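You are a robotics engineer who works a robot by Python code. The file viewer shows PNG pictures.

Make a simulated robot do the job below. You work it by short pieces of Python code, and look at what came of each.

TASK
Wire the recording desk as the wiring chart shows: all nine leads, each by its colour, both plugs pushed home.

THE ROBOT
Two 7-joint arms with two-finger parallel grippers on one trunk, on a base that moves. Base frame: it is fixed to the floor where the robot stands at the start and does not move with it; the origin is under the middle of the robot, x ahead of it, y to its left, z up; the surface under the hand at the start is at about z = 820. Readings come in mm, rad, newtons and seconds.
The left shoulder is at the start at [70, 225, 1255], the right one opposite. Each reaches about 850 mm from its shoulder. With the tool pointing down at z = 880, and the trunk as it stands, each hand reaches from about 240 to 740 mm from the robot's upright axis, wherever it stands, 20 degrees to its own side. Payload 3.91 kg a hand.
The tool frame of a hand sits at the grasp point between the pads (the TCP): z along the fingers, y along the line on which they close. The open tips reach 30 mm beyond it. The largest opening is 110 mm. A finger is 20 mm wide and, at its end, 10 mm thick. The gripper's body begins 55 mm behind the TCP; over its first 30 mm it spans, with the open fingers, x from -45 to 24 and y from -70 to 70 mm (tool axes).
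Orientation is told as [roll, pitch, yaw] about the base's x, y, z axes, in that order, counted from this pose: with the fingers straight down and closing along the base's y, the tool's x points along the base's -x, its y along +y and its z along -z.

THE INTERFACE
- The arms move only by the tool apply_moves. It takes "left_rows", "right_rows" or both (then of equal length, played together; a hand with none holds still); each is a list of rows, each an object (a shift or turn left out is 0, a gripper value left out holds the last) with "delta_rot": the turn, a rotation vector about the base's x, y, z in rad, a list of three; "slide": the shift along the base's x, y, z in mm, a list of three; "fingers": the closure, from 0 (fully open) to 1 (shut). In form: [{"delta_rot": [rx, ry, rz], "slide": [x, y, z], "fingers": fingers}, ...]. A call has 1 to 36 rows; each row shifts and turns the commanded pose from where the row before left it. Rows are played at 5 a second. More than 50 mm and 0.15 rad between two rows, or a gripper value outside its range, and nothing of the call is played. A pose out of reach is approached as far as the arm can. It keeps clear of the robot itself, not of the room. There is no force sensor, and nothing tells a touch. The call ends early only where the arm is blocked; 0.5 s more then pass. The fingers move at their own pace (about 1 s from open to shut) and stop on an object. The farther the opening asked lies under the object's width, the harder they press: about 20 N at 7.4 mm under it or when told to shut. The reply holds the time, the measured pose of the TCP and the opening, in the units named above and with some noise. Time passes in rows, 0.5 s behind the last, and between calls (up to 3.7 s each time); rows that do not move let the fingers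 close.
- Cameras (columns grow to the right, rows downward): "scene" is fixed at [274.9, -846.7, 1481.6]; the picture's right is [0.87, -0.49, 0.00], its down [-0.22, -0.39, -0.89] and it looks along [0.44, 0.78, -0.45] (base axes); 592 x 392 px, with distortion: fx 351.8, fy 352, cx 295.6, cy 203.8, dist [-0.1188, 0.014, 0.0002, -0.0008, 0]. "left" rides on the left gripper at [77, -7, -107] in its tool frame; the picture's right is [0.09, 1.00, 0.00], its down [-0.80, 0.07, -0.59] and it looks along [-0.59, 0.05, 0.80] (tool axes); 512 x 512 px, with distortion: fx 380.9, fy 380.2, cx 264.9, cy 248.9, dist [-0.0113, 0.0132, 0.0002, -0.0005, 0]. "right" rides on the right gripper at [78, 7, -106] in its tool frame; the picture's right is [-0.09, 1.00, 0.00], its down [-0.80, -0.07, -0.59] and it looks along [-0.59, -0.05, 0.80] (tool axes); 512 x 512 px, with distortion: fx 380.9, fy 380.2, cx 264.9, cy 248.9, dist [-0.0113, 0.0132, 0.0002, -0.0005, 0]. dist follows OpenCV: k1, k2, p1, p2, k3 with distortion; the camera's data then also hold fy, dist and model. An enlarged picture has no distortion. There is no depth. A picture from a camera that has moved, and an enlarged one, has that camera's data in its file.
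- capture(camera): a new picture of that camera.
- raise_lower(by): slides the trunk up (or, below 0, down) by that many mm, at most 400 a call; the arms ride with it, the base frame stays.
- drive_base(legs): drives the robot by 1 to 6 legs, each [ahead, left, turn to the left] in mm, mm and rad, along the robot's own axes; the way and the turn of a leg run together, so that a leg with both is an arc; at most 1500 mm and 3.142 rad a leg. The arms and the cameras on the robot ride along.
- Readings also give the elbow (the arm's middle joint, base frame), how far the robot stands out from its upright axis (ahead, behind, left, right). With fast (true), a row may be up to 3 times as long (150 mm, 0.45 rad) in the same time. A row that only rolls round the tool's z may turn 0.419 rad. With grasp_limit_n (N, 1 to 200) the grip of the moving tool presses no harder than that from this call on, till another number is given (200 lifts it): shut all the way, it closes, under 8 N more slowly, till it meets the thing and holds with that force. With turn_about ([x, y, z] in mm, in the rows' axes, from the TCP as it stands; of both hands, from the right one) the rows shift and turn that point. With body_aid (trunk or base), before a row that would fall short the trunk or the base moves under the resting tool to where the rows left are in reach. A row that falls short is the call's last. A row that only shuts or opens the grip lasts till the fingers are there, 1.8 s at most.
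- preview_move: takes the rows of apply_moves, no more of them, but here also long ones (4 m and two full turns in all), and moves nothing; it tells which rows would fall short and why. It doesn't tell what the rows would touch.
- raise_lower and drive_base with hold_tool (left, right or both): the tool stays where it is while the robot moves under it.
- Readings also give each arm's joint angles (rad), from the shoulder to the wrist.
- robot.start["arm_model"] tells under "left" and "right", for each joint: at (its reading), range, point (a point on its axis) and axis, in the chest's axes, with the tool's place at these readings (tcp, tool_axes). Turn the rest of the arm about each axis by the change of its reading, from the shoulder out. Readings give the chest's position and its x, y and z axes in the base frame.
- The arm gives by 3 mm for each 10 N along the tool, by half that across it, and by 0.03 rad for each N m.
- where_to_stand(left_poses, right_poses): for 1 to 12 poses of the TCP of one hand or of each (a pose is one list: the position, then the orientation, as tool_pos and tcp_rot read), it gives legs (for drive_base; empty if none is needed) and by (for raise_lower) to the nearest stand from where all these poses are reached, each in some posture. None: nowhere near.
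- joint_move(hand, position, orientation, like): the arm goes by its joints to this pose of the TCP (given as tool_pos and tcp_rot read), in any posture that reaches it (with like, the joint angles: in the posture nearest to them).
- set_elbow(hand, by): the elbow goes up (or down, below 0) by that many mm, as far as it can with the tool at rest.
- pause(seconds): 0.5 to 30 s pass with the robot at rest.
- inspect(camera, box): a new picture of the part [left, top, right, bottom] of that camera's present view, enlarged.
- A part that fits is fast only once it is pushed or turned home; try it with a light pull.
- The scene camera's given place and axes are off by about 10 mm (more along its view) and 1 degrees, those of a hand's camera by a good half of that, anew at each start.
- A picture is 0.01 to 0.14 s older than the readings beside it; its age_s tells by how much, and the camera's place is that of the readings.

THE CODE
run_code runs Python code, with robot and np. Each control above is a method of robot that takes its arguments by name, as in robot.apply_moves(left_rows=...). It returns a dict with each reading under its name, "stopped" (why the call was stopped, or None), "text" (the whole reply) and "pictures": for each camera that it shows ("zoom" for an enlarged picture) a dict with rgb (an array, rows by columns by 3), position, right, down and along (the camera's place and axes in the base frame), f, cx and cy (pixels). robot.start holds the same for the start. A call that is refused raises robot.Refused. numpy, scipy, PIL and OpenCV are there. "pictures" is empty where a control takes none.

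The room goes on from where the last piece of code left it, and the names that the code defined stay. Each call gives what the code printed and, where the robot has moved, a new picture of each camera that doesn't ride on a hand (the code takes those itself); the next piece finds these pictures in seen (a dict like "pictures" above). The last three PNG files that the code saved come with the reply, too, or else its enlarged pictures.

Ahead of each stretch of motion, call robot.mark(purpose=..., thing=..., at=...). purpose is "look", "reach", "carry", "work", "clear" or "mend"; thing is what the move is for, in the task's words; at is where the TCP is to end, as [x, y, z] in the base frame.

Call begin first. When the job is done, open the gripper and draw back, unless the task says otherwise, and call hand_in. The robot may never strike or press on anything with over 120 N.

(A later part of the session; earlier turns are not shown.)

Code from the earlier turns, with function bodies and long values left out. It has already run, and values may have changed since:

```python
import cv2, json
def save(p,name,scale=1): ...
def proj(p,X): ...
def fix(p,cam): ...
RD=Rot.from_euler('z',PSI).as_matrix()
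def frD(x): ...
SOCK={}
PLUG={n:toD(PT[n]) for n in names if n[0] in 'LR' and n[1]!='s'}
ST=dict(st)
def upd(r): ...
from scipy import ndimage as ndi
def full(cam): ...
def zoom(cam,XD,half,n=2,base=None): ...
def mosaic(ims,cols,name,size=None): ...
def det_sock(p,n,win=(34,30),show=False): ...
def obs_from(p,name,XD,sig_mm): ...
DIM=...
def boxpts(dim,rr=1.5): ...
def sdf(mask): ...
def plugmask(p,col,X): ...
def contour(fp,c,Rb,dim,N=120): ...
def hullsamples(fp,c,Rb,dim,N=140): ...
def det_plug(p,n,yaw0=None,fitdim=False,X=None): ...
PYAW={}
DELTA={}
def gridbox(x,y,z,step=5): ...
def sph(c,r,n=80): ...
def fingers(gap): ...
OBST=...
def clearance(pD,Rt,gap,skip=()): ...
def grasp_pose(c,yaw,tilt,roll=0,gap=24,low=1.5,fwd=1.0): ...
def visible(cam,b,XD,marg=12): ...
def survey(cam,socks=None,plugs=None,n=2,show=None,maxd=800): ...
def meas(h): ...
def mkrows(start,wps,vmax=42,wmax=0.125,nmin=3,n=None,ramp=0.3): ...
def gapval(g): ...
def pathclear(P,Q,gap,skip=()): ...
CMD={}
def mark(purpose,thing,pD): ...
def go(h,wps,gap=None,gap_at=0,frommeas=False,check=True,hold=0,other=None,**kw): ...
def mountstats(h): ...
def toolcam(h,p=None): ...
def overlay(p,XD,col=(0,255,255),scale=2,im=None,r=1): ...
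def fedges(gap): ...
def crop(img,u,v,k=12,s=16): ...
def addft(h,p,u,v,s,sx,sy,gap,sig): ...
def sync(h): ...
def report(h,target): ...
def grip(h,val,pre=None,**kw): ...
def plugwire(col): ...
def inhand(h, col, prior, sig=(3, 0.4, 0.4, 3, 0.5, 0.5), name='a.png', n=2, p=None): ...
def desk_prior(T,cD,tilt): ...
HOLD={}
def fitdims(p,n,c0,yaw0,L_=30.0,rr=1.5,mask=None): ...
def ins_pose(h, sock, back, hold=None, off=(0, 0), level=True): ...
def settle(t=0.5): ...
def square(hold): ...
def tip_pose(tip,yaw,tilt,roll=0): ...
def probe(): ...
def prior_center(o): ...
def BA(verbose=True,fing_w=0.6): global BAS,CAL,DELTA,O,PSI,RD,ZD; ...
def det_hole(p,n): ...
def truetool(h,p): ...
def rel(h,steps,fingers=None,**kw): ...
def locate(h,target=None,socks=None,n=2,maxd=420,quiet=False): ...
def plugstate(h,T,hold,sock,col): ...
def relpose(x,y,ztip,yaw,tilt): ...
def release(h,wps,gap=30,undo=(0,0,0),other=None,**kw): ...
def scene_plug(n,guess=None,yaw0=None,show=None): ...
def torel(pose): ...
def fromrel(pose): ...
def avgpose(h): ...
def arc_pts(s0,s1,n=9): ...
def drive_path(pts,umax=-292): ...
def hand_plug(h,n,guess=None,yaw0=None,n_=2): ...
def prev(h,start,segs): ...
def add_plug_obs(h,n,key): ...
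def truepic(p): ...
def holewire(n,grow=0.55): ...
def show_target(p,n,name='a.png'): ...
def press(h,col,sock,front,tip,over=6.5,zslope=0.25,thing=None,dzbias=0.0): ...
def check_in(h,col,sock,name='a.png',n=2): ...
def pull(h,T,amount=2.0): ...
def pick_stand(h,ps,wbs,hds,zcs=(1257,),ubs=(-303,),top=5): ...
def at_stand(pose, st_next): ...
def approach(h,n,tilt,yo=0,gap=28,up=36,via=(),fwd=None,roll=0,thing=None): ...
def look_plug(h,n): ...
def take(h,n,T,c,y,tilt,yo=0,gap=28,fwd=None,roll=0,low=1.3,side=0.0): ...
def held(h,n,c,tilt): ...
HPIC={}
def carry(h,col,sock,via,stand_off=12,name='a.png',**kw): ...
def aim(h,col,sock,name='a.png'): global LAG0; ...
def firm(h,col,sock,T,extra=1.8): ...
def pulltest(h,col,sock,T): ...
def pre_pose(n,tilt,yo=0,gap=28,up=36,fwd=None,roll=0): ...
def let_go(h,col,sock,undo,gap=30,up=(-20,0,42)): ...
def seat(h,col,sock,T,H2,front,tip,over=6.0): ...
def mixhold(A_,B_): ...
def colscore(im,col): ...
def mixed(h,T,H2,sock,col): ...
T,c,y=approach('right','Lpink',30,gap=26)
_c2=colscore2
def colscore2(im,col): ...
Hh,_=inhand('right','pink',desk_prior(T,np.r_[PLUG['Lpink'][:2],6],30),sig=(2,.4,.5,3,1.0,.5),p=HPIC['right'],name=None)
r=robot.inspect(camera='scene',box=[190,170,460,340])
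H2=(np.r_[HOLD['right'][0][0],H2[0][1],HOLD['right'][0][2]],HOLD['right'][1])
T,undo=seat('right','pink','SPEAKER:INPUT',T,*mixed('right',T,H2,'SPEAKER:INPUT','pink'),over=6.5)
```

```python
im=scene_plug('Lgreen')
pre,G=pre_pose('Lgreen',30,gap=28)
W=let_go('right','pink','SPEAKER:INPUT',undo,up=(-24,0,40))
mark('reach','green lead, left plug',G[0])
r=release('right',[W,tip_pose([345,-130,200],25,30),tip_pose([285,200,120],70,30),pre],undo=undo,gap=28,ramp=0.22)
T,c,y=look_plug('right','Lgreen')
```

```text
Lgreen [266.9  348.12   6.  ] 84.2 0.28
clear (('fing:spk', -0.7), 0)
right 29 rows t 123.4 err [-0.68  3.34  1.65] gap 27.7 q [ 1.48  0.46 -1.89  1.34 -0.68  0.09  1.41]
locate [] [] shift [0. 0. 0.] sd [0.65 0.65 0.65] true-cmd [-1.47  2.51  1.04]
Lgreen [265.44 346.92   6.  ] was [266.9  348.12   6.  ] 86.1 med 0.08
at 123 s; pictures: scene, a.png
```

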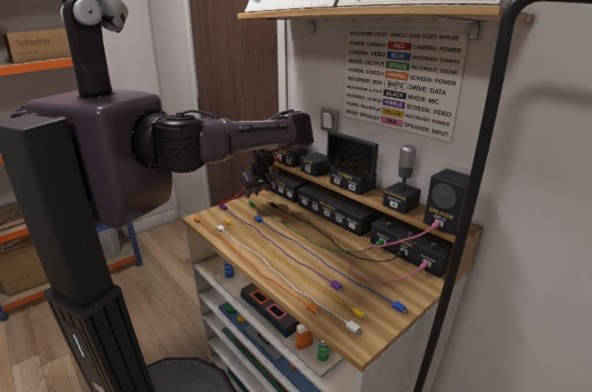

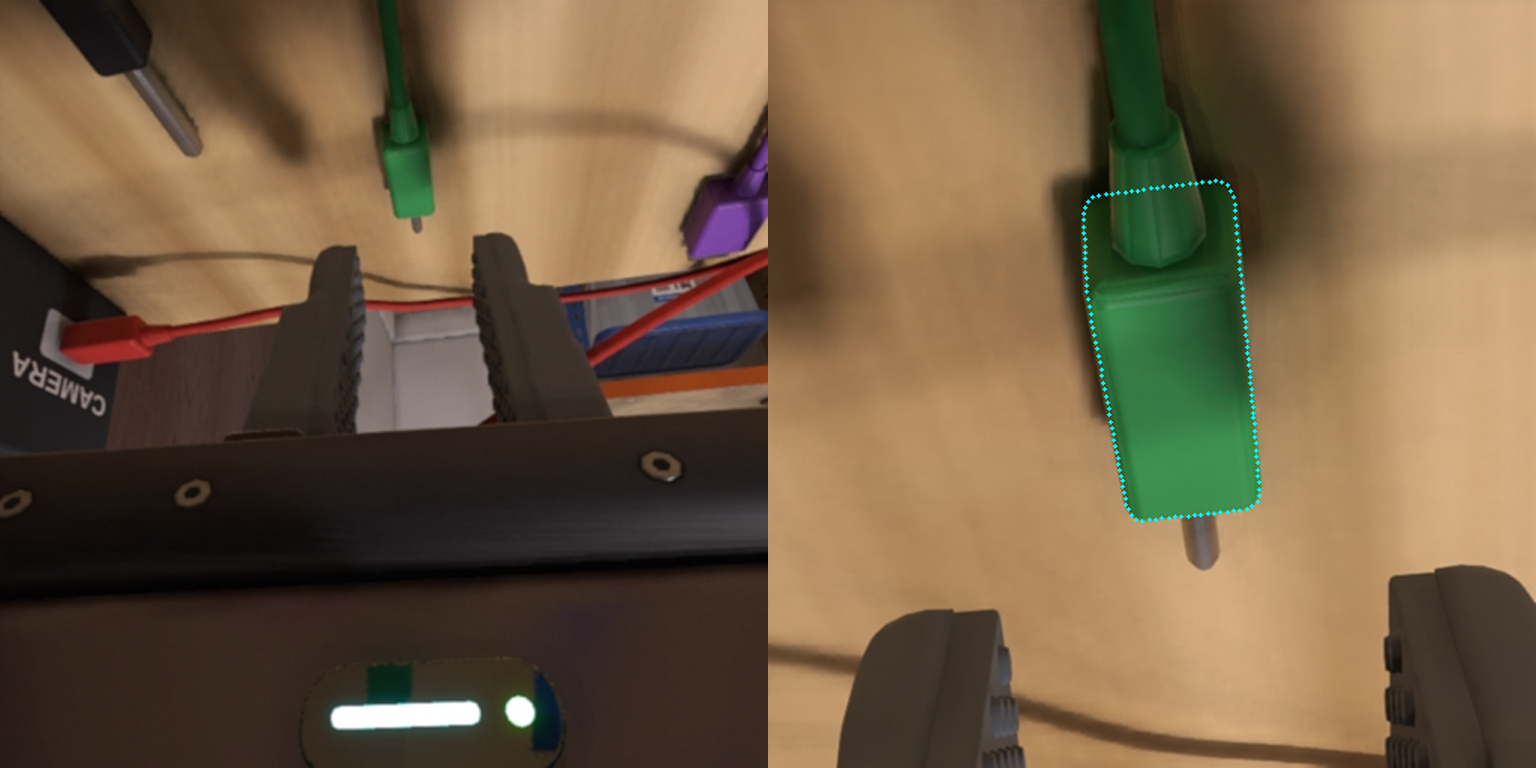

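```python
settle()
T,c,y=look_plug('right','Lgreen')
T=take('right','Lgreen',T,c,y,30,gap=28,fwd=1.5)
```

```text
locate [] [] shift [0. 0. 0.] sd [0.65 0.65 0.65] true-cmd [0.07 2.03 1.16]
Lgreen [266.83 347.29   6.  ] was [266.9  348.12   6.  ] 86.2 med 0.08
(('body:power', 79.9), 4)
t 126.4 gap 11.9
locate [] [] shift [0. 0. 0.] sd [0.65 0.65 0.65] true-cmd [ 0.78 -1.39  0.34]
inhand shift [-1.61  0.04 -0.13 -0.37  0.06  0.14] c [ 2.04  0.04 29.77] med 0.07
tip ahead of plug centre 1.9, above 0.8
at 126 s; pictures: scene, a.png
```

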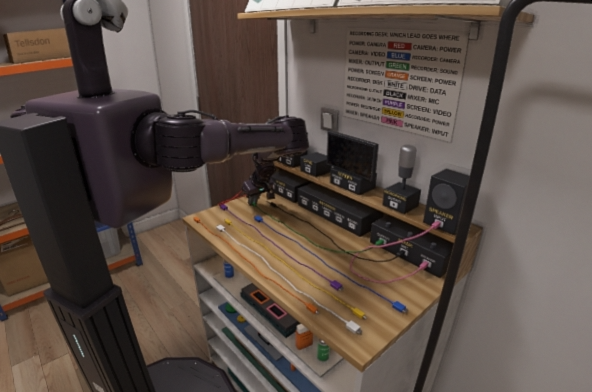

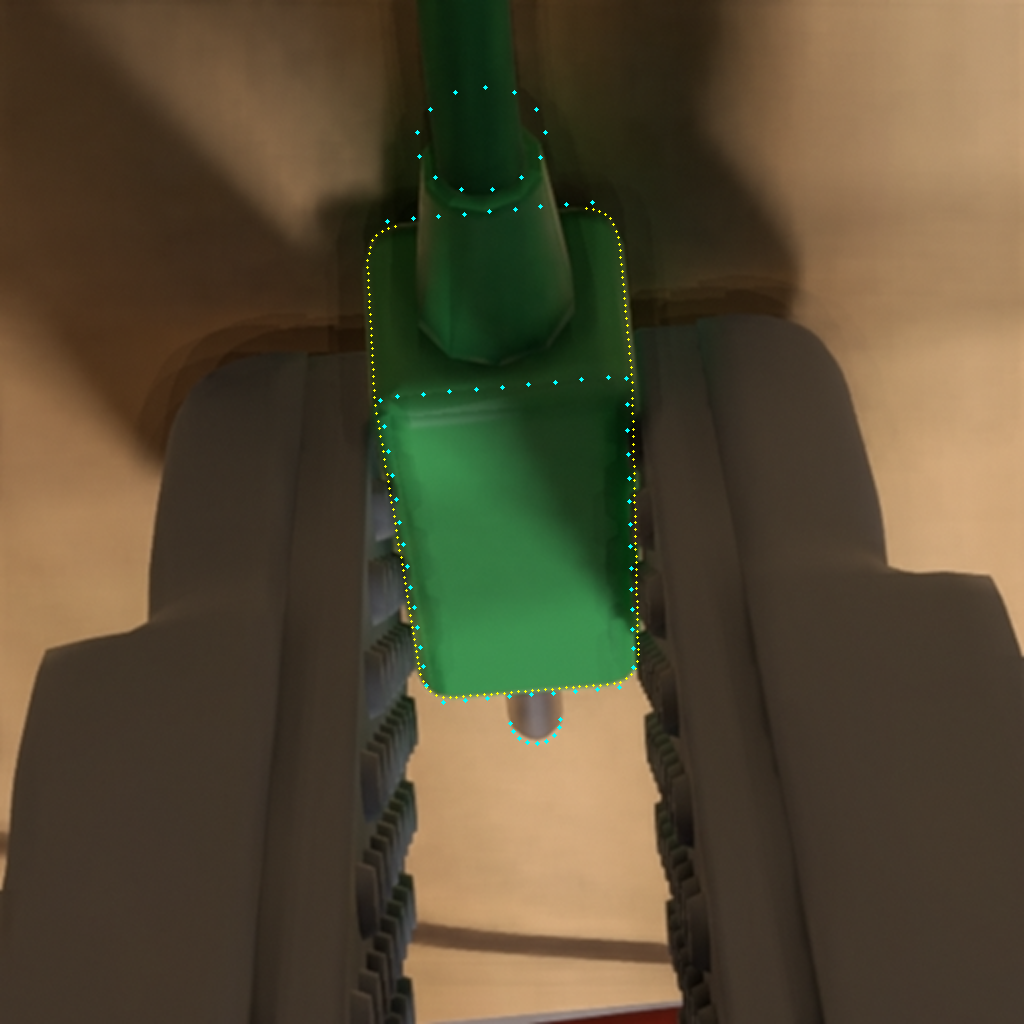

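```python
T,H2,front,tip,p2=carry('right','green','RECORDER:SOUND',[tip_pose([272,328,48],78,30),tip_pose([305,205,120],52,30),tip_pose([338,45,105],18,30),tip_pose([350,-42,50],3,30)],ramp=0.22)
plugstate('right',T,HOLD['right'],'RECORDER:SOUND','green')
r=robot.inspect(camera='scene',box=[190,170,460,340]); save(r['pictures']['zoom'],'b.png',2)
```

```text
path (('fing:rec', 30.4), 16) pin max u 388.0 min z 6.7
right 18 rows t 130.6 err [-1.17 -0.2   0.27] [0.1  0.26 0.19] gap 11.9 q [ 1.43  1.26 -1.89  1.71 -0.73 -0.46  2.27]
locate [('RECORDER:SCREEN', [-0.2, -0.1]), ('RECORDER:SOUND', [0.4, 0.2])] [] shift [0.18 0.46 0.08] sd [0.45 0.21 0.28] true-cmd [-1.31 -0.21 -0.41]
inhand shift [ 0.28 -0.08  0.05 -0.43 -0.03  0.2 ] c [ 1.77 -0.04 29.87] med 0.11
front [-27.12  -0.09  -0.44] pin tip [-13.12   0.    -0.48] yaw 0.4 pitch(up) -0.2 roll -0.3
front [-27.4   -0.06  -0.5 ] pin tip [-13.4   -0.02  -0.54] yaw 0.2 pitch(up) -0.2 roll 0.1
at 131 s; pictures: scene, a.png, b.png
```

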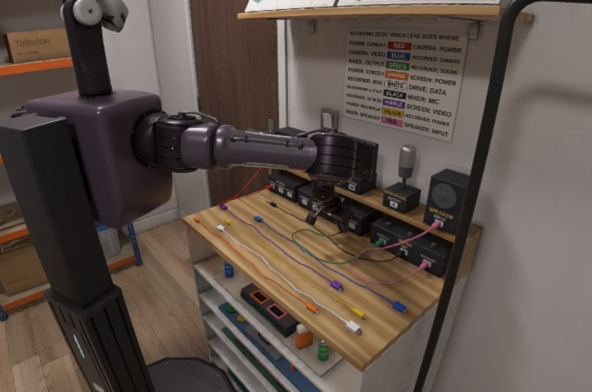

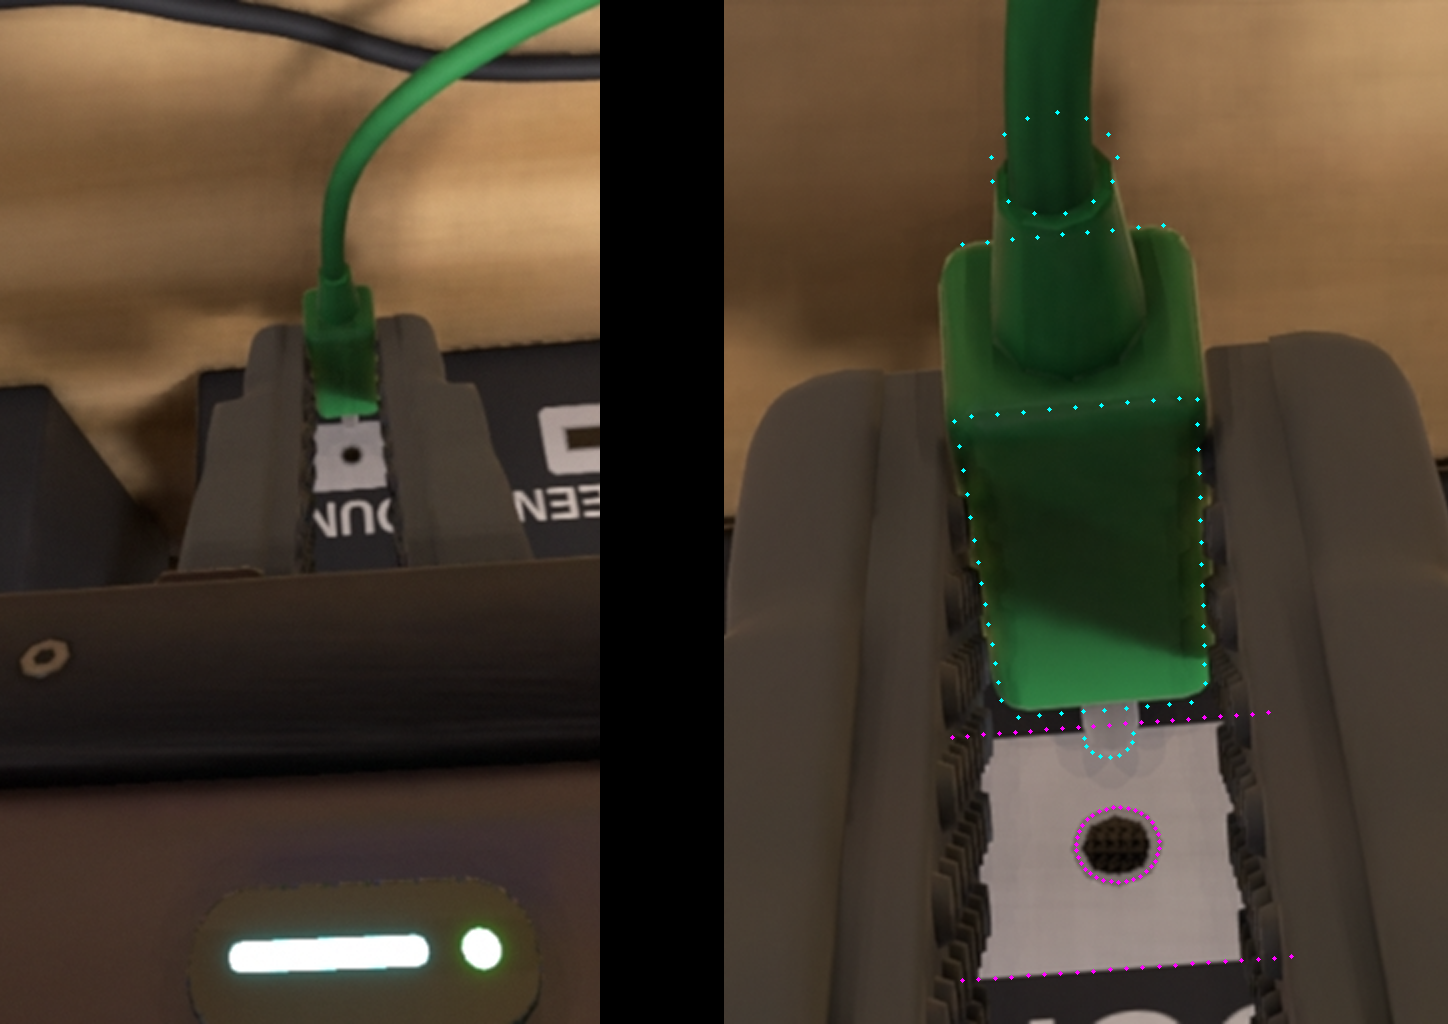

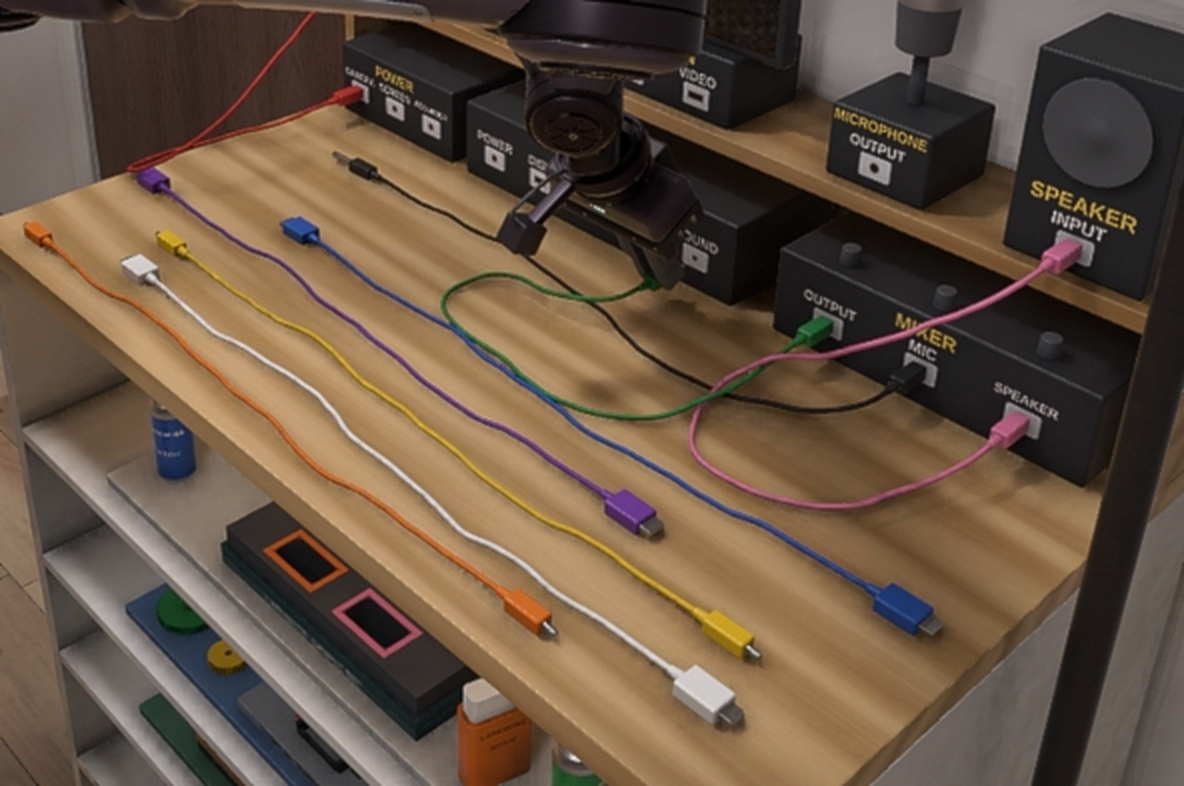

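```python
T,undo=seat('right','green','RECORDER:SOUND',T,*mixed('right',T,H2,'RECORDER:SOUND','green'),over=6.5)
```

```text
front [-27.26  -0.11  -0.47] pin tip [-13.26  -0.05  -0.51] yaw 0.3 pitch(up) -0.2 roll -0.1
t 132.7 gap 11.9 read-cmd [-6.63  0.08  2.4 ]
locate [('RECORDER:SCREEN', [-0.2, 0.1])] [('RECORDER:SOUND', None)] shift [ 0.32 -0.46  0.2 ] sd [0.56 0.3  0.38] true-cmd [-6.4   0.15  1.43]
front [0.72 0.14 0.04] pin tip [14.72  0.17 -0.11] yaw 0.1 pitch(up) -0.6 roll -0.1
lag [-5.09  0.36  1.84]
t 133.2 gap 12.0 read-cmd [-8.33  0.05  2.75]
extra press: reading moved [ 0.1  -0.02 -0.1 ] seen [ 0.12 -0.01 -0.16] lag [-6.72  0.28  2.18]
front [ 0.83  0.13 -0.12] pin tip [14.83  0.19 -0.29] yaw 0.2 pitch(up) -0.7 roll -0.1
t 134.1 gap 12.0 read-cmd [0.2 0.1 0.2]
pull [-8.72  0.    2.35] reading moved [-0.2   0.04 -0.2 ]
after pull seen [-0.99 -0.03  0.13] lag [ 0.8   0.25 -0.25]
at 134 s; pictures: scene, a.png
```

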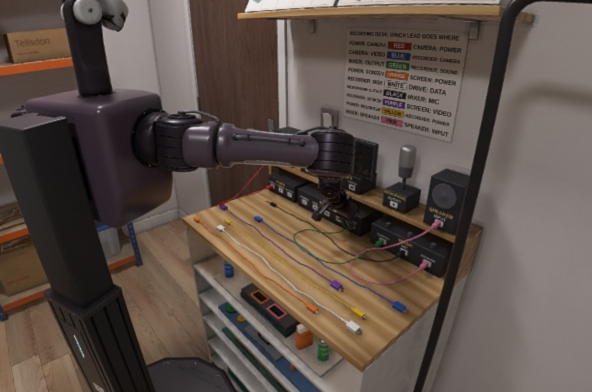

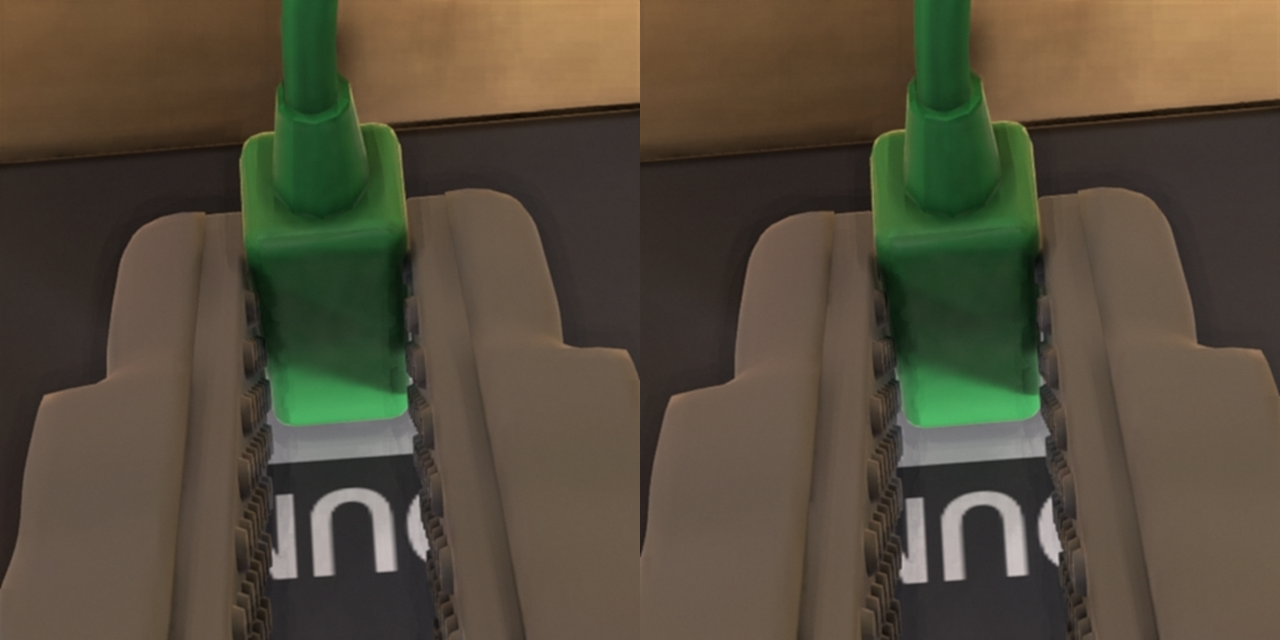

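```python
def release(h,wps,gap=30,undo=(0,0,0),hold=2,**kw):
    start=(CMD[h][0]+undo,CMD[h][1])
    rows,P,Q=mkrows(start,wps,**kw)
    rows=[dict(slide=[float(x) for x in RD@np.array(undo,float)],fingers=gapval(gap)),dict(slide=[0,0,0]),dict(slide=[0,0,0])]+rows+[dict(slide=[0,0,0])]*hold
    args={h+'_rows':rows}
    print('clear',pathclear(P[2:],Q[2:],gap))
    t=robot.preview_move(**args)['text']
    if not t.startswith('every row is in reach'): print('PREVIEW:',t); raise RuntimeError('not in reach')
    r=upd(robot.apply_moves(**args)); CMD[h]=wps[-1]
    print(h,len(rows),'rows t',ST['time'],'err',meas(h)[0]-CMD[h][0],'gap',ST[h+'_finger_gap'],'q',np.array(ST[h+'_joint angles'])); return r
OBST['spk']=((435,530),(-395,-293),(133,285)); OBST['cone']=((429,435),(-385,-303),(190,275))
CHART={'POWER:CAMERA':'red','CAMERA:POWER':'red','CAMERA:VIDEO':'blue','RECORDER:CAMERA':'blue','MIXER:OUTPUT':'green','RECORDER:SOUND':'green','POWER:SCREEN':'orange','SCREEN:POWER':'orange','RECORDER:DISK':'white','DRIVE:DATA':'white','MICROPHONE:OUTPUT':'black','MIXER:MIC':'black','RECORDER:SCREEN':'purple','SCREEN:VIDEO':'purple','POWER:RECORDER':'yellow','RECORDER:POWER':'yellow','MIXER:SPEAKER':'pink','SPEAKER:INPUT':'pink'}
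def seat_view(sock,cam='scene',n=3,base=None,k=380):
    col=CHART[sock]; c0=SOCK[sock]-[15,0,0]; p=zoom(cam,c0,30,n=n,base=base)
    if cam!='scene' and (cam,p['time']) in DELTA: p=truepic(p)
    fp=fix(p,cam); dim=np.array(DIM[col],float); sc=p['f']/np.linalg.norm(frD(c0)-fp['position'])
    Sx=hullsamples(fp,c0,np.eye(3),dim,N=120)*dim; uv=proj(fp,frD(Sx+c0)); tg=np.roll(uv,-1,0)-np.roll(uv,1,0); nr=np.c_[tg[:,1],-tg[:,0]]; nr/=np.linalg.norm(nr,axis=1)[:,None]
    keep=~((Sx[:,0]<-12)&(np.hypot(Sx[:,1],Sx[:,2])<5.5))
    im=ndi.gaussian_filter(np.sqrt(p['rgb'].astype(float)),(0.6,0.6,0)); gy,gx=np.gradient(im,axis=(0,1))
    def score(d):
        q=proj(fp,frD(Sx+c0+d))[:,::-1].T
        g=np.array([ndi.map_coordinates(gx[...,c],q,order=1)*nr[:,0]+ndi.map_coordinates(gy[...,c],q,order=1)*nr[:,1] for c in range(3)])
        return np.sqrt(np.linalg.norm(g,axis=0))[keep].mean()
    us=np.arange(-5,2.01,0.1); zs=np.arange(-1.5,1.01,0.1); S_=np.array([[score(np.array([u,0,z])) for z in zs] for u in us]); i,j=np.unravel_index(S_.argmax(),S_.shape)
    ctr=proj(fp,frD(c0))[0]; s_=k/(60*sc); M=np.array([[s_,0,k/2-ctr[0]*s_],[0,s_,k/2-ctr[1]*s_]]); out=cv2.warpAffine(p['rgb'],M,(k,k),flags=cv2.INTER_CUBIC)
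    for q in (uv[::2]@M[:,:2].T+M[:,2]): cv2.circle(out,(int(round(q[0])),int(round(q[1]))),0,(0,255,255),-1)
    cv2.putText(out,f'{sock} {us[i]:+.1f} {zs[j]:+.1f}',(4,16),cv2.FONT_HERSHEY_SIMPLEX,0.5,(255,255,255),1)
    return us[i],zs[j],out
def seat_views(socks,cam='scene',name='b.png',cols=4):
    b=full(cam); out=[seat_view(s_,cam,base=b) for s_ in socks]; print([(s_,round(float(o[0]),1),round(float(o[1]),1)) for s_,o in zip(socks,out)]); mosaic([o[2] for o in out],cols,name)
PLUG['Lblack']=np.array([325,281,6.]); PYAW['Lblack']=86
pre,G=pre_pose('Lblack',30,gap=28)
W=let_go('right','green','RECORDER:SOUND',undo,up=(-20,0,42))
mark('reach','black lead, left plug',G[0])
r=release('right',[W,tip_pose([335,130,80],50,30),pre],undo=undo,gap=28,ramp=0.25)
T,c,y=look_plug('right','Lblack')
seat_views(['RECORDER:SOUND','MIXER:OUTPUT','MIXER:MIC','MIXER:SPEAKER','SPEAKER:INPUT','POWER:CAMERA'],cols=3)
```

```text
clear (('fing:rec', 11.2), 0)
right 22 rows t 139.4 err [-0.76 -0.68 -0.45] gap 28.1 q [ 1.52  0.56 -1.96  1.24 -0.67  0.28  1.25]
locate [('POWER:SCREEN', [-0.2, 0.2]), ('POWER:RECORDER', [0.0, -0.1])] [] shift [0.4  0.01 0.45] sd [0.32 0.45 0.34] true-cmd [-0.63 -0.78 -0.89]
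Lblack [325.1  281.58   6.  ] was [325. 281.   6.] 90.1 med 0.45
[('RECORDER:SOUND', -0.2, 0.1), ('MIXER:OUTPUT', -0.3, 0.2), ('MIXER:MIC', -0.5, 0.4), ('MIXER:SPEAKER', -0.9, 0.0), ('SPEAKER:INPUT', -0.7, 0.3), ('POWER:CAMERA', -0.0, -0.2)]
at 139 s; pictures: scene, a.png, b.png
```

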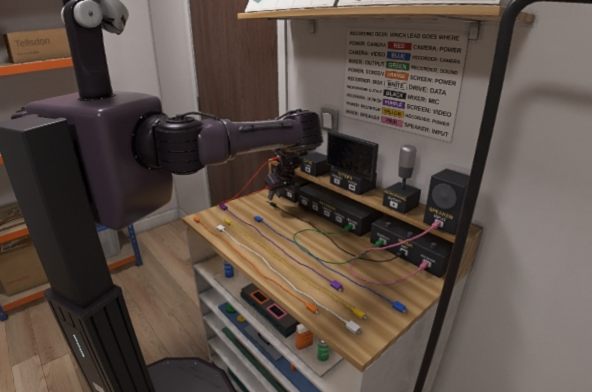

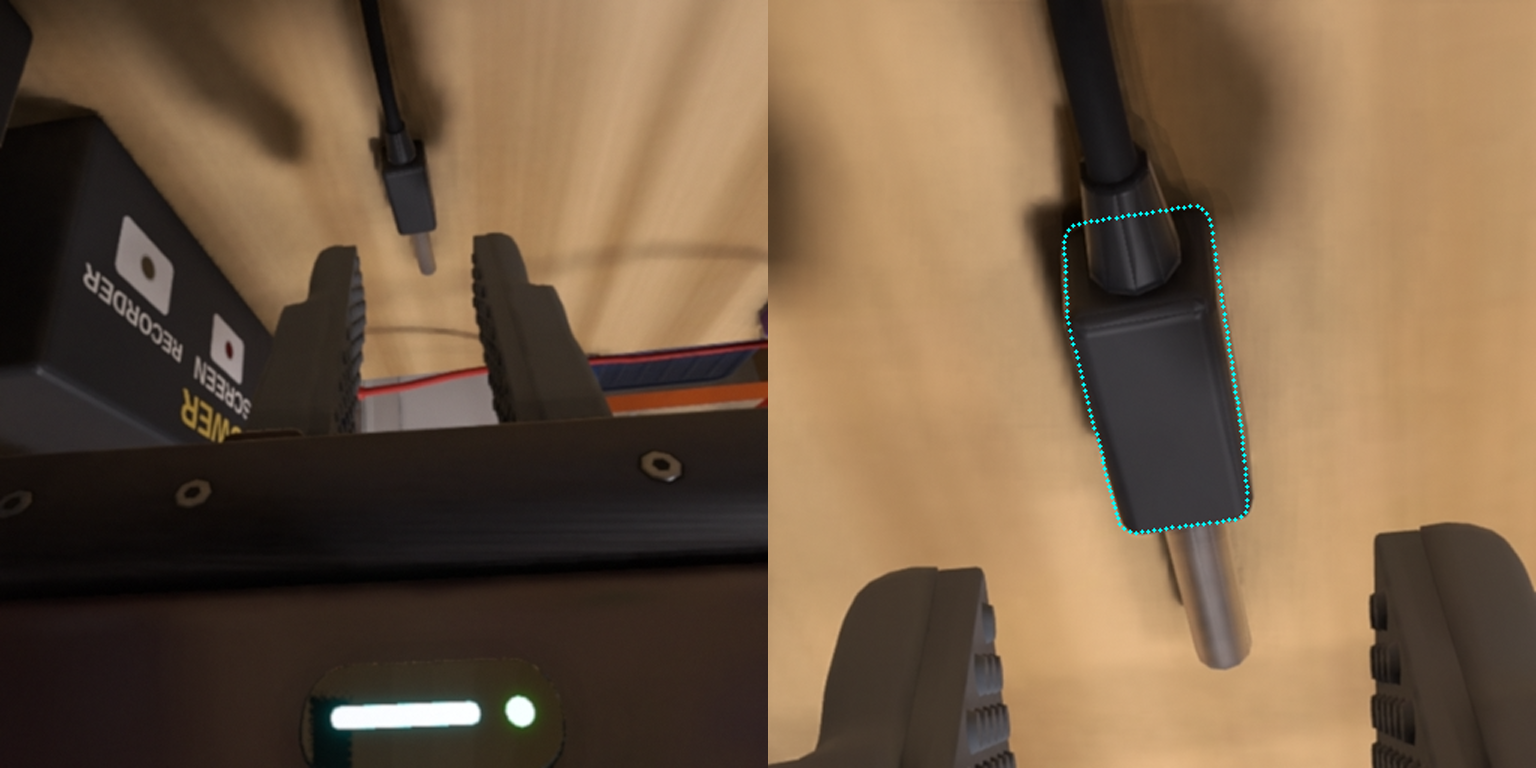

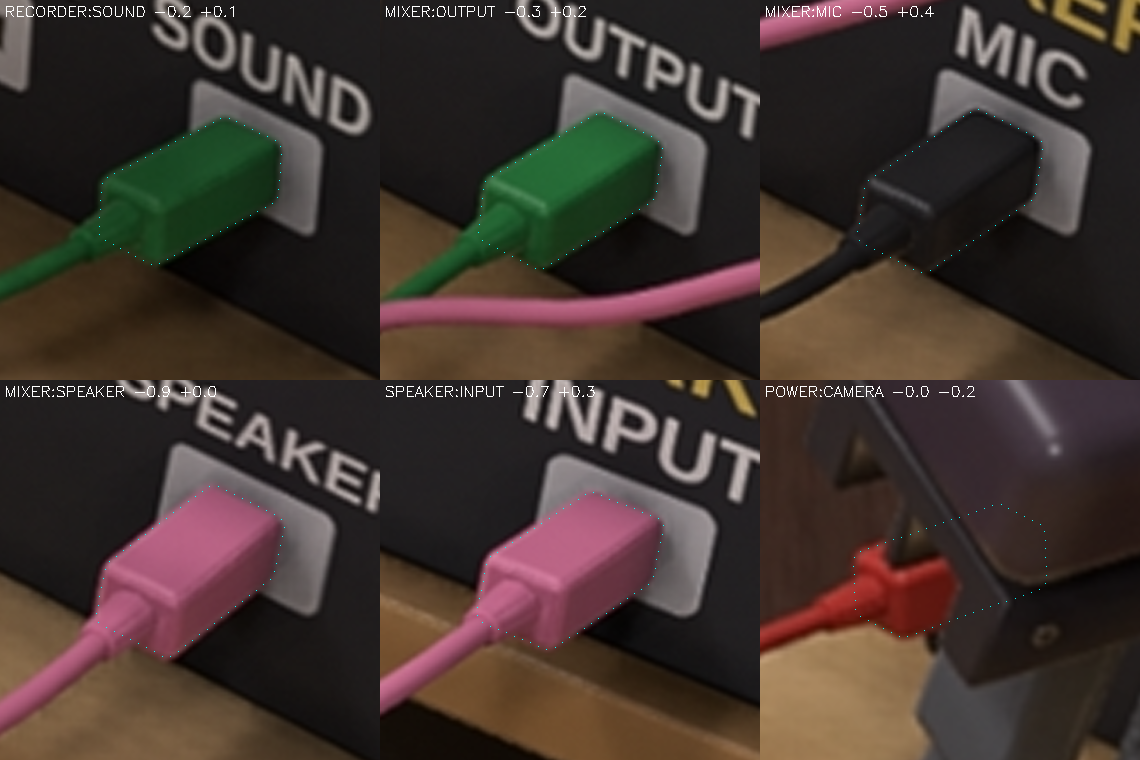

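```python
T=take('right','Lblack',T,c,y,30,gap=28,fwd=1.5,yo=-1)
```

```text
(('body:rec', 19.7), 3)
t 141.1 gap 12.0
locate [('POWER:RECORDER', [-0.0, 0.2])] [] shift [0.2  0.26 0.9 ] sd [0.38 0.53 0.32] true-cmd [-0.73  0.32  0.21]
inhand shift [ 0.2  -0.28  0.02 -1.34 -0.21  0.39] c [ 1.56 -0.28 29.63] med 0.2
tip ahead of plug centre 1.5, above 0.5
at 141 s; pictures: scene, a.png
```

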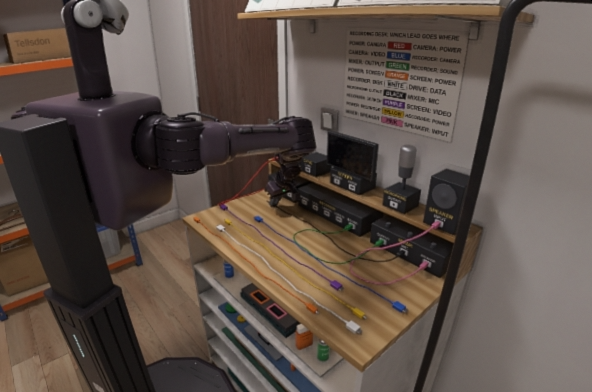

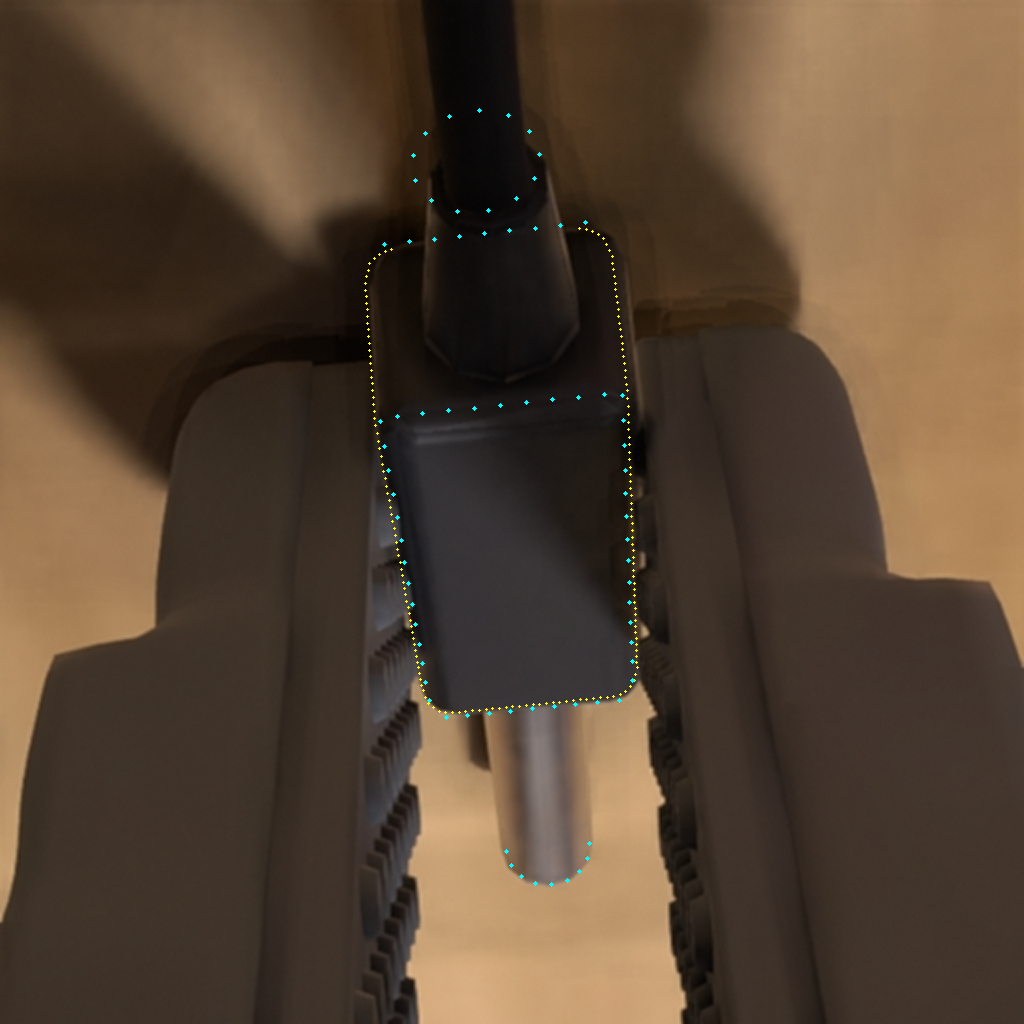

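```python
HOLD['right'][0][1]=0.0
T,H2,front,tip,p2=carry('right','black','MICROPHONE:OUTPUT',[tip_pose([322,266,50],78,30),tip_pose([335,140,150],48,30),tip_pose([355,-30,175],17,30),tip_pose([368,-155,158],2,30)],ramp=0.22)
plugstate('right',T,HOLD['right'],'MICROPHONE:OUTPUT','black')
r=robot.inspect(camera='scene',box=[190,170,460,340]); save(r['pictures']['zoom'],'b.png',2)
```

```text
path (('body:power', 20.4), 0) pin max u 423.1 min z 6.5
right 20 rows t 146.0 err [ 0.07  0.94 -0.7 ] [-0.35 -0.35  0.05] gap 12.0 q [ 1.68  1.57 -1.77  1.67 -1.01 -0.25  1.99]
locate [('MICROPHONE:OUTPUT', [0.1, 0.3])] [] shift [0.28 0.11 0.69] sd [0.63 0.23 0.36] true-cmd [ 0.11  0.45 -0.14]
inhand shift [ 0.22 -0.31  0.18 -1.31  1.35  0.38] c [ 1.28 -0.31 29.58] med 0.38
front [-41.48   0.12  -0.12] pin tip [-11.49   0.35  -0.61] yaw 0.4 pitch(up) -0.9 roll -1.6
front [-41.7    0.34   0.06] pin tip [-11.7    0.38   0.28] yaw 0.1 pitch(up) 0.4 roll -0.3
at 146 s; pictures: scene, a.png, b.png
```

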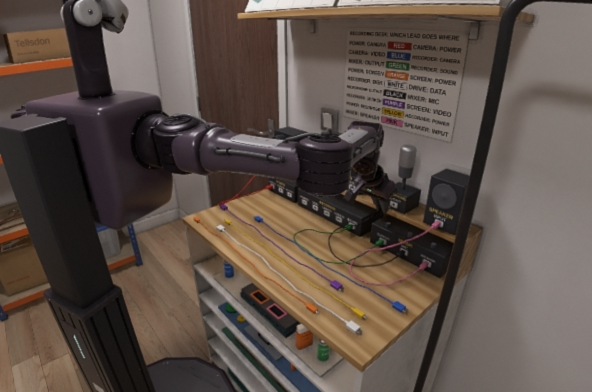

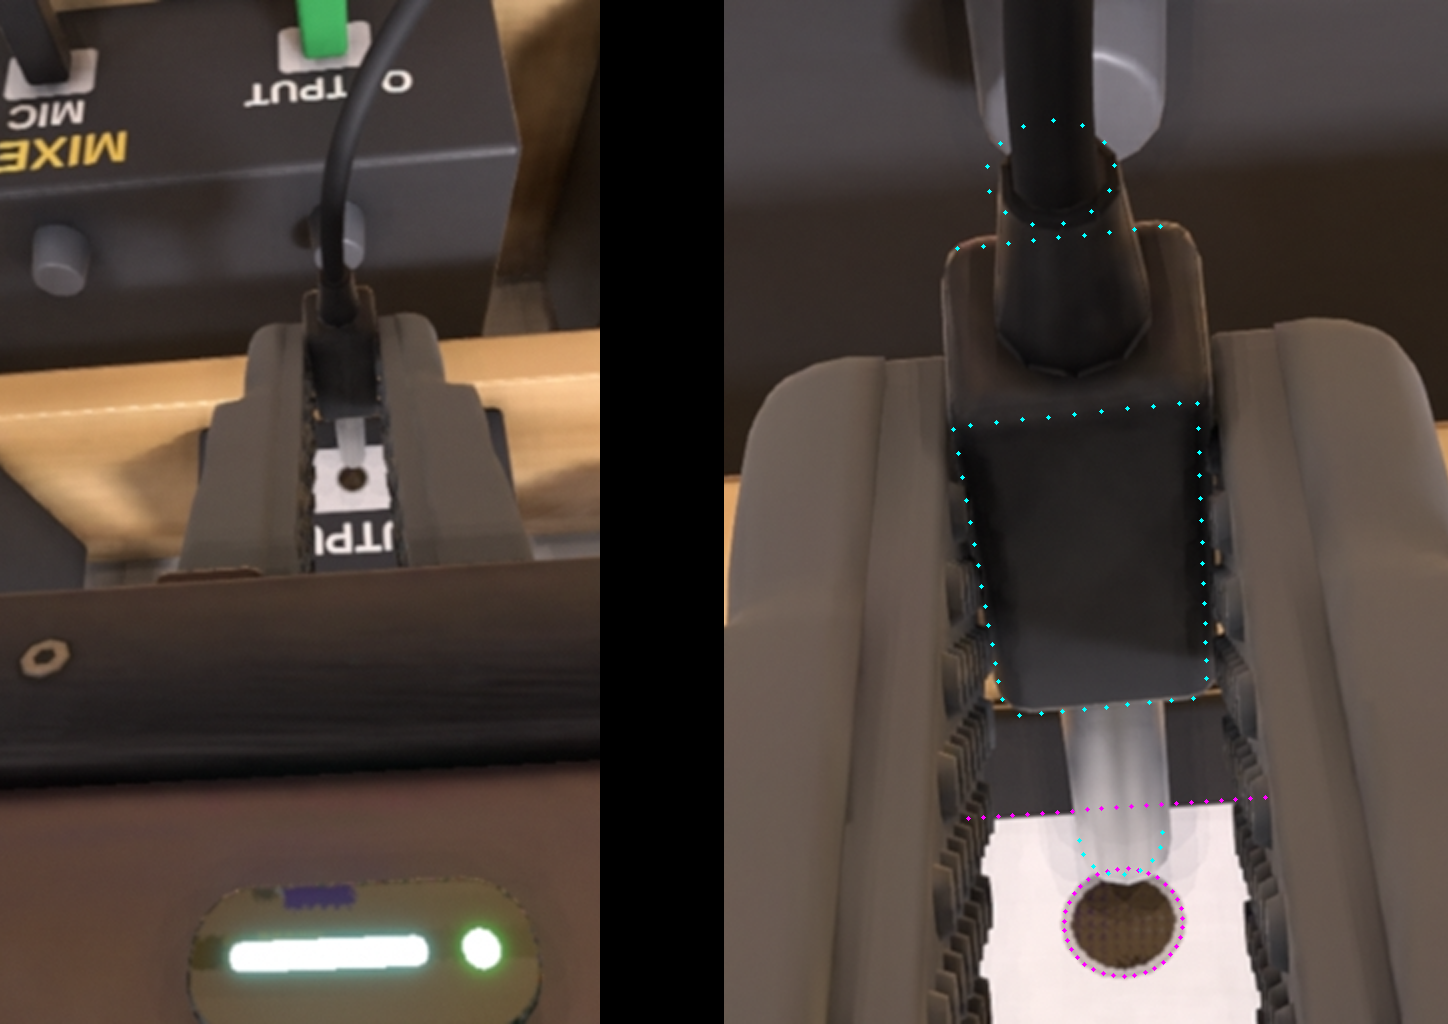

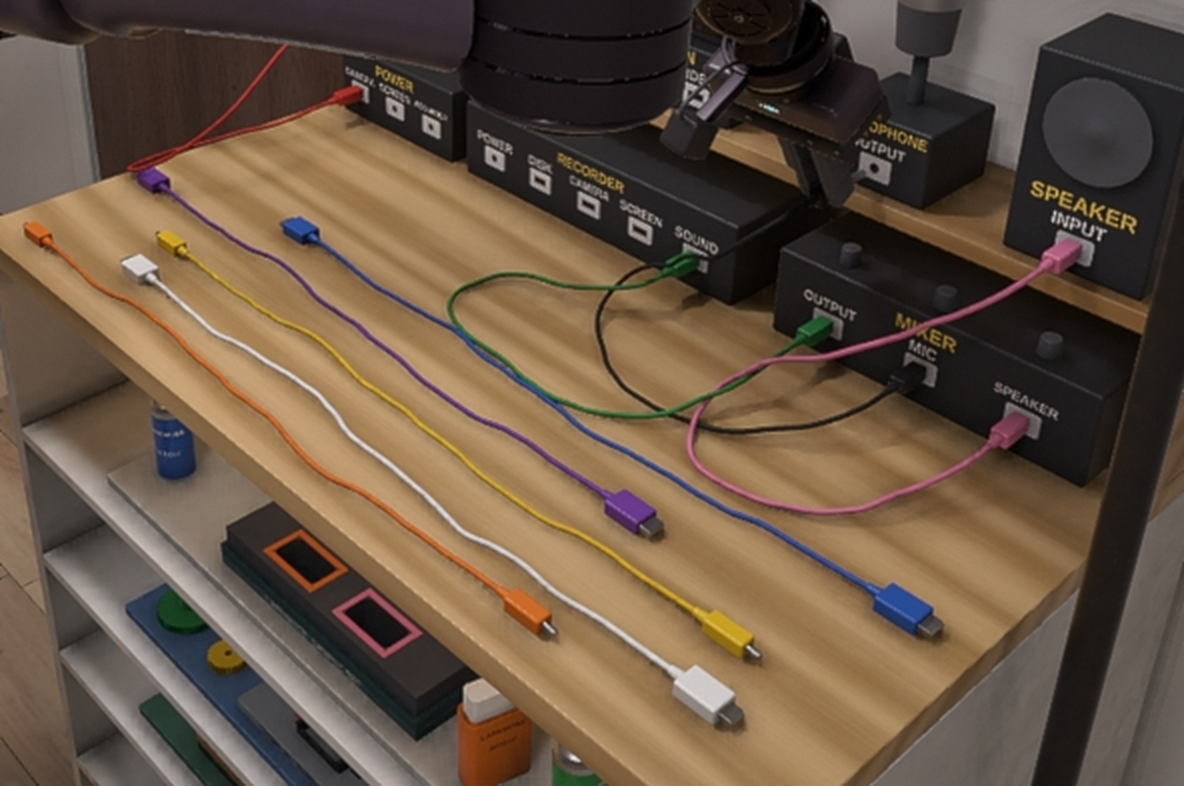

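```python
T,undo=seat('right','black','MICROPHONE:OUTPUT',T,*mixed('right',T,HOLD['right'],'MICROPHONE:OUTPUT','black'),over=6.5)
```

```text
front [-41.7    0.34   0.06] pin tip [-11.7    0.38   0.28] yaw 0.1 pitch(up) 0.4 roll -0.3
t 148.5 gap 11.9 read-cmd [-5.13  1.03  3.24]
locate [] [('MICROPHONE:OUTPUT', None)] shift [0. 0. 0.] sd [0.65 0.65 0.65] true-cmd [-5.72  0.15  1.89]
front [ 0.   -0.25  0.06] pin tip [30.   -0.27  0.08] yaw -0.0 pitch(up) 0.0 roll -0.0
lag [-5.82 -0.3   2.03]
t 149.0 gap 11.9 read-cmd [-6.81  1.1   3.79]
extra press: reading moved [0.12 0.08 0.1 ] seen [-0.08 -0.06  0.1 ] lag [-7.58 -0.35  2.72]
front [-0.08 -0.31  0.17] pin tip [29.92 -0.3   0.04] yaw 0.0 pitch(up) -0.2 roll -0.1
t 149.9 gap 11.9 read-cmd [2.35 1.09 0.58]
pull [-9.58  0.    2.81] reading moved [-0.41 -0.01 -0.4 ]
after pull seen [ 0.11  0.2  -0.04] lag [ 1.79 -0.16 -0.47]
at 150 s; pictures: scene, a.png
```

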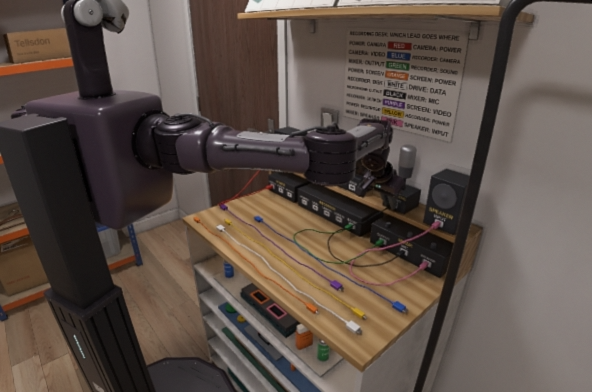

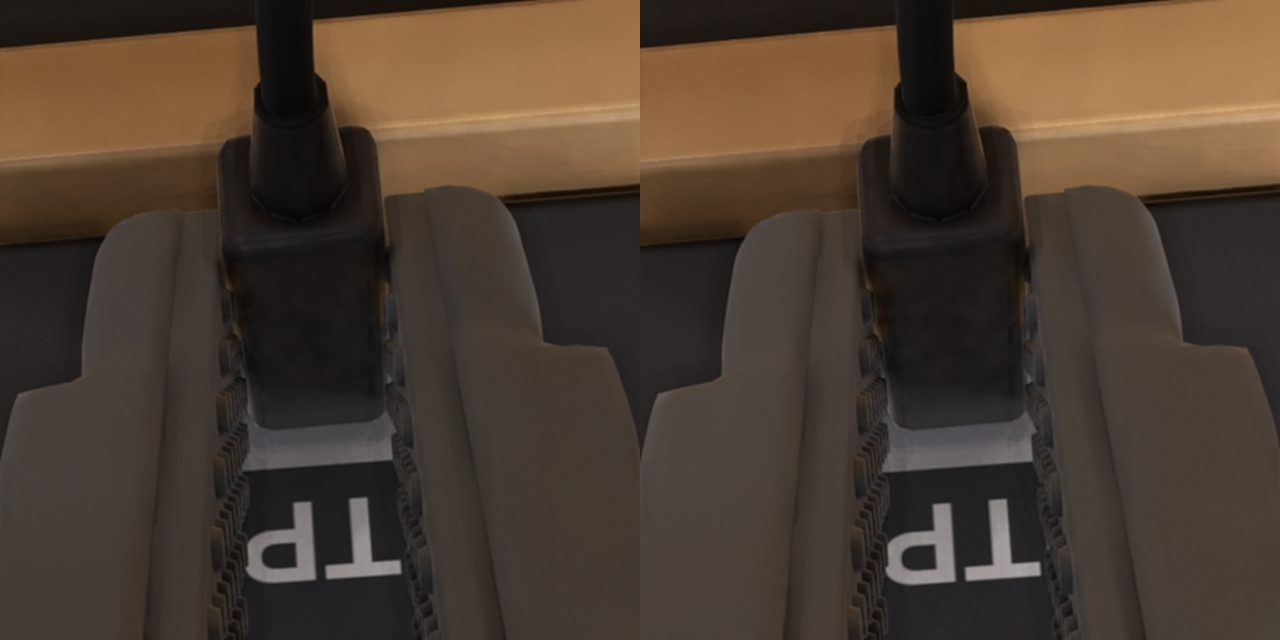

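```python
print('S1'); pick_stand('left',[('Rblue',-90,30),('RECORDER:CAMERA',0,30),('Rpurple',-91,30),('RECORDER:SCREEN',0,30)],(-50,-100,-150,-200),(0,-7,-14,-21),zcs=(1257,1320),top=6)
print('P1'); pick_stand('right',[('Lpurple',89,30),('SCREEN:VIDEO',0,30),('Lblue',90,44),('CAMERA:VIDEO',0,44)],(100,150,200,250),(0,7,14,21),zcs=(1257,1320),top=6)
print('S2'); pick_stand('left',[('Ryellow',-90,30),('RECORDER:POWER',0,30),('Rwhite',-90,30),('RECORDER:DISK',0,30)],(-50,-100,-150,-200),(0,-7,-14,-21),zcs=(1257,1320),top=6)
print('P2'); pick_stand('right',[('Lyellow',90,30),('POWER:RECORDER',0,30),('Lwhite',90,30),('DRIVE:DATA',0,30),('Lorange',90,30),('POWER:SCREEN',0,30)],(100,150,200,250,300),(0,7,14,21),zcs=(1257,1320),top=6)
```

```text
S1
(0.5, -303, -150, -14, 1320, [0.5, 0.77, 0.51, 0.79])
(0.48, -303, -100, -21, 1320, [0.48, 0.67, 0.48, 0.72])
(0.47, -303, -200, -7, 1320, [0.47, 0.77, 0.55, 0.77])
(0.44, -303, -200, -14, 1320, [0.68, 0.78, 0.44, 0.77])
(0.4, -303, -50, -21, 1257, [0.4, 0.58, 0.44, 0.53])
(0.4, -303, -150, -21, 1320, [0.69, 0.67, 0.4, 0.68])
P1
(0.62, -303, 250, 14, 1320, [0.68, 0.62, 0.66, 0.62])
(0.57, -303, 200, 21, 1320, [0.68, 0.59, 0.58, 0.57])
(0.56, -303, 200, 14, 1320, [0.71, 0.58, 0.69, 0.56])
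(0.56, -303, 250, 21, 1320, [0.56, 0.63, 0.56, 0.57])
(0.54, -303, 250, 7, 1320, [0.69, 0.61, 0.78, 0.54])
(0.53, -303, 150, 21, 1320, [0.72, 0.54, 0.62, 0.53])
S2
(0.6, -303, -150, -7, 1320, [0.63, 0.72, 0.6, 0.77])
(0.59, -303, -100, -14, 1320, [0.63, 0.8, 0.59, 0.77])
(0.59, -303, -100, -21, 1320, [0.64, 0.7, 0.59, 0.67])
(0.58, -303, -50, -21, 1320, [0.64, 0.67, 0.58, 0.67])
(0.56, -303, -100, -14, 1257, [0.61, 0.66, 0.56, 0.64])
(0.55, -303, -150, -14, 1320, [0.62, 0.82, 0.55, 0.79])
P2
(0.23, -303, 300, 7, 1320, [0.38, 0.53, 0.23, 0.49, 0.28, 0.36])
(0.19, -303, 250, 14, 1320, [0.33, 0.58, 0.19, 0.44, 0.29, 0.39])
(0.17, -303, 200, 21, 1320, [0.31, 0.6, 0.17, 0.39, 0.31, 0.38])
(0.16, -303, 300, 0, 1257, [0.32, 0.49, 0.16, 0.41, 0.21, 0.3])
(0.15, -303, 300, 14, 1320, [0.28, 0.67, 0.15, 0.48, 0.19, 0.56])
(0.13, -303, 200, 14, 1320, [0.41, 0.41, 0.26, 0.41, 0.41, 0.13])
at 150 s; pictures: none, as the robot has not moved
```

```python
IDLE=relpose(440,-220,135,45,30)
W=let_go('right','black','MICROPHONE:OUTPUT',undo,up=(-24,0,40))
mark('clear','black lead, plug in MICROPHONE: OUTPUT',IDLE[0])
r=release('right',[W,tip_pose([300,-70,185],30,30),IDLE],undo=undo,gap=36,hold=0)
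mark('reach','blue lead, right plug',grasp_pose(PLUG['Rblue'],-90,30)[0])
r=upd(robot.raise_lower(by=63)); CMD={}
r=drive_path([(-335,-5,5),(-306,-150,-13)])
T,b=locate('left'); save(b,'l.png',2)
b=full('right'); save(b,'r.png',2)
```

```text
clear (('fing:micb', 14.2), 0)
right 18 rows t 154.6 err [-0.22 -0.04 -0.55] gap 36.0 q [ 1.69  1.43 -1.88  2.24 -0.88 -0.1   1.53]
stand [-305.18 -151.22  -12.65 1317.1 ] t 158.8
locate [] [] shift [0. 0. 0.] sd [0.65 0.65 0.65] true-cmd [ 0. -0. -0.]
at 159 s; pictures: scene, l.png, r.png
```

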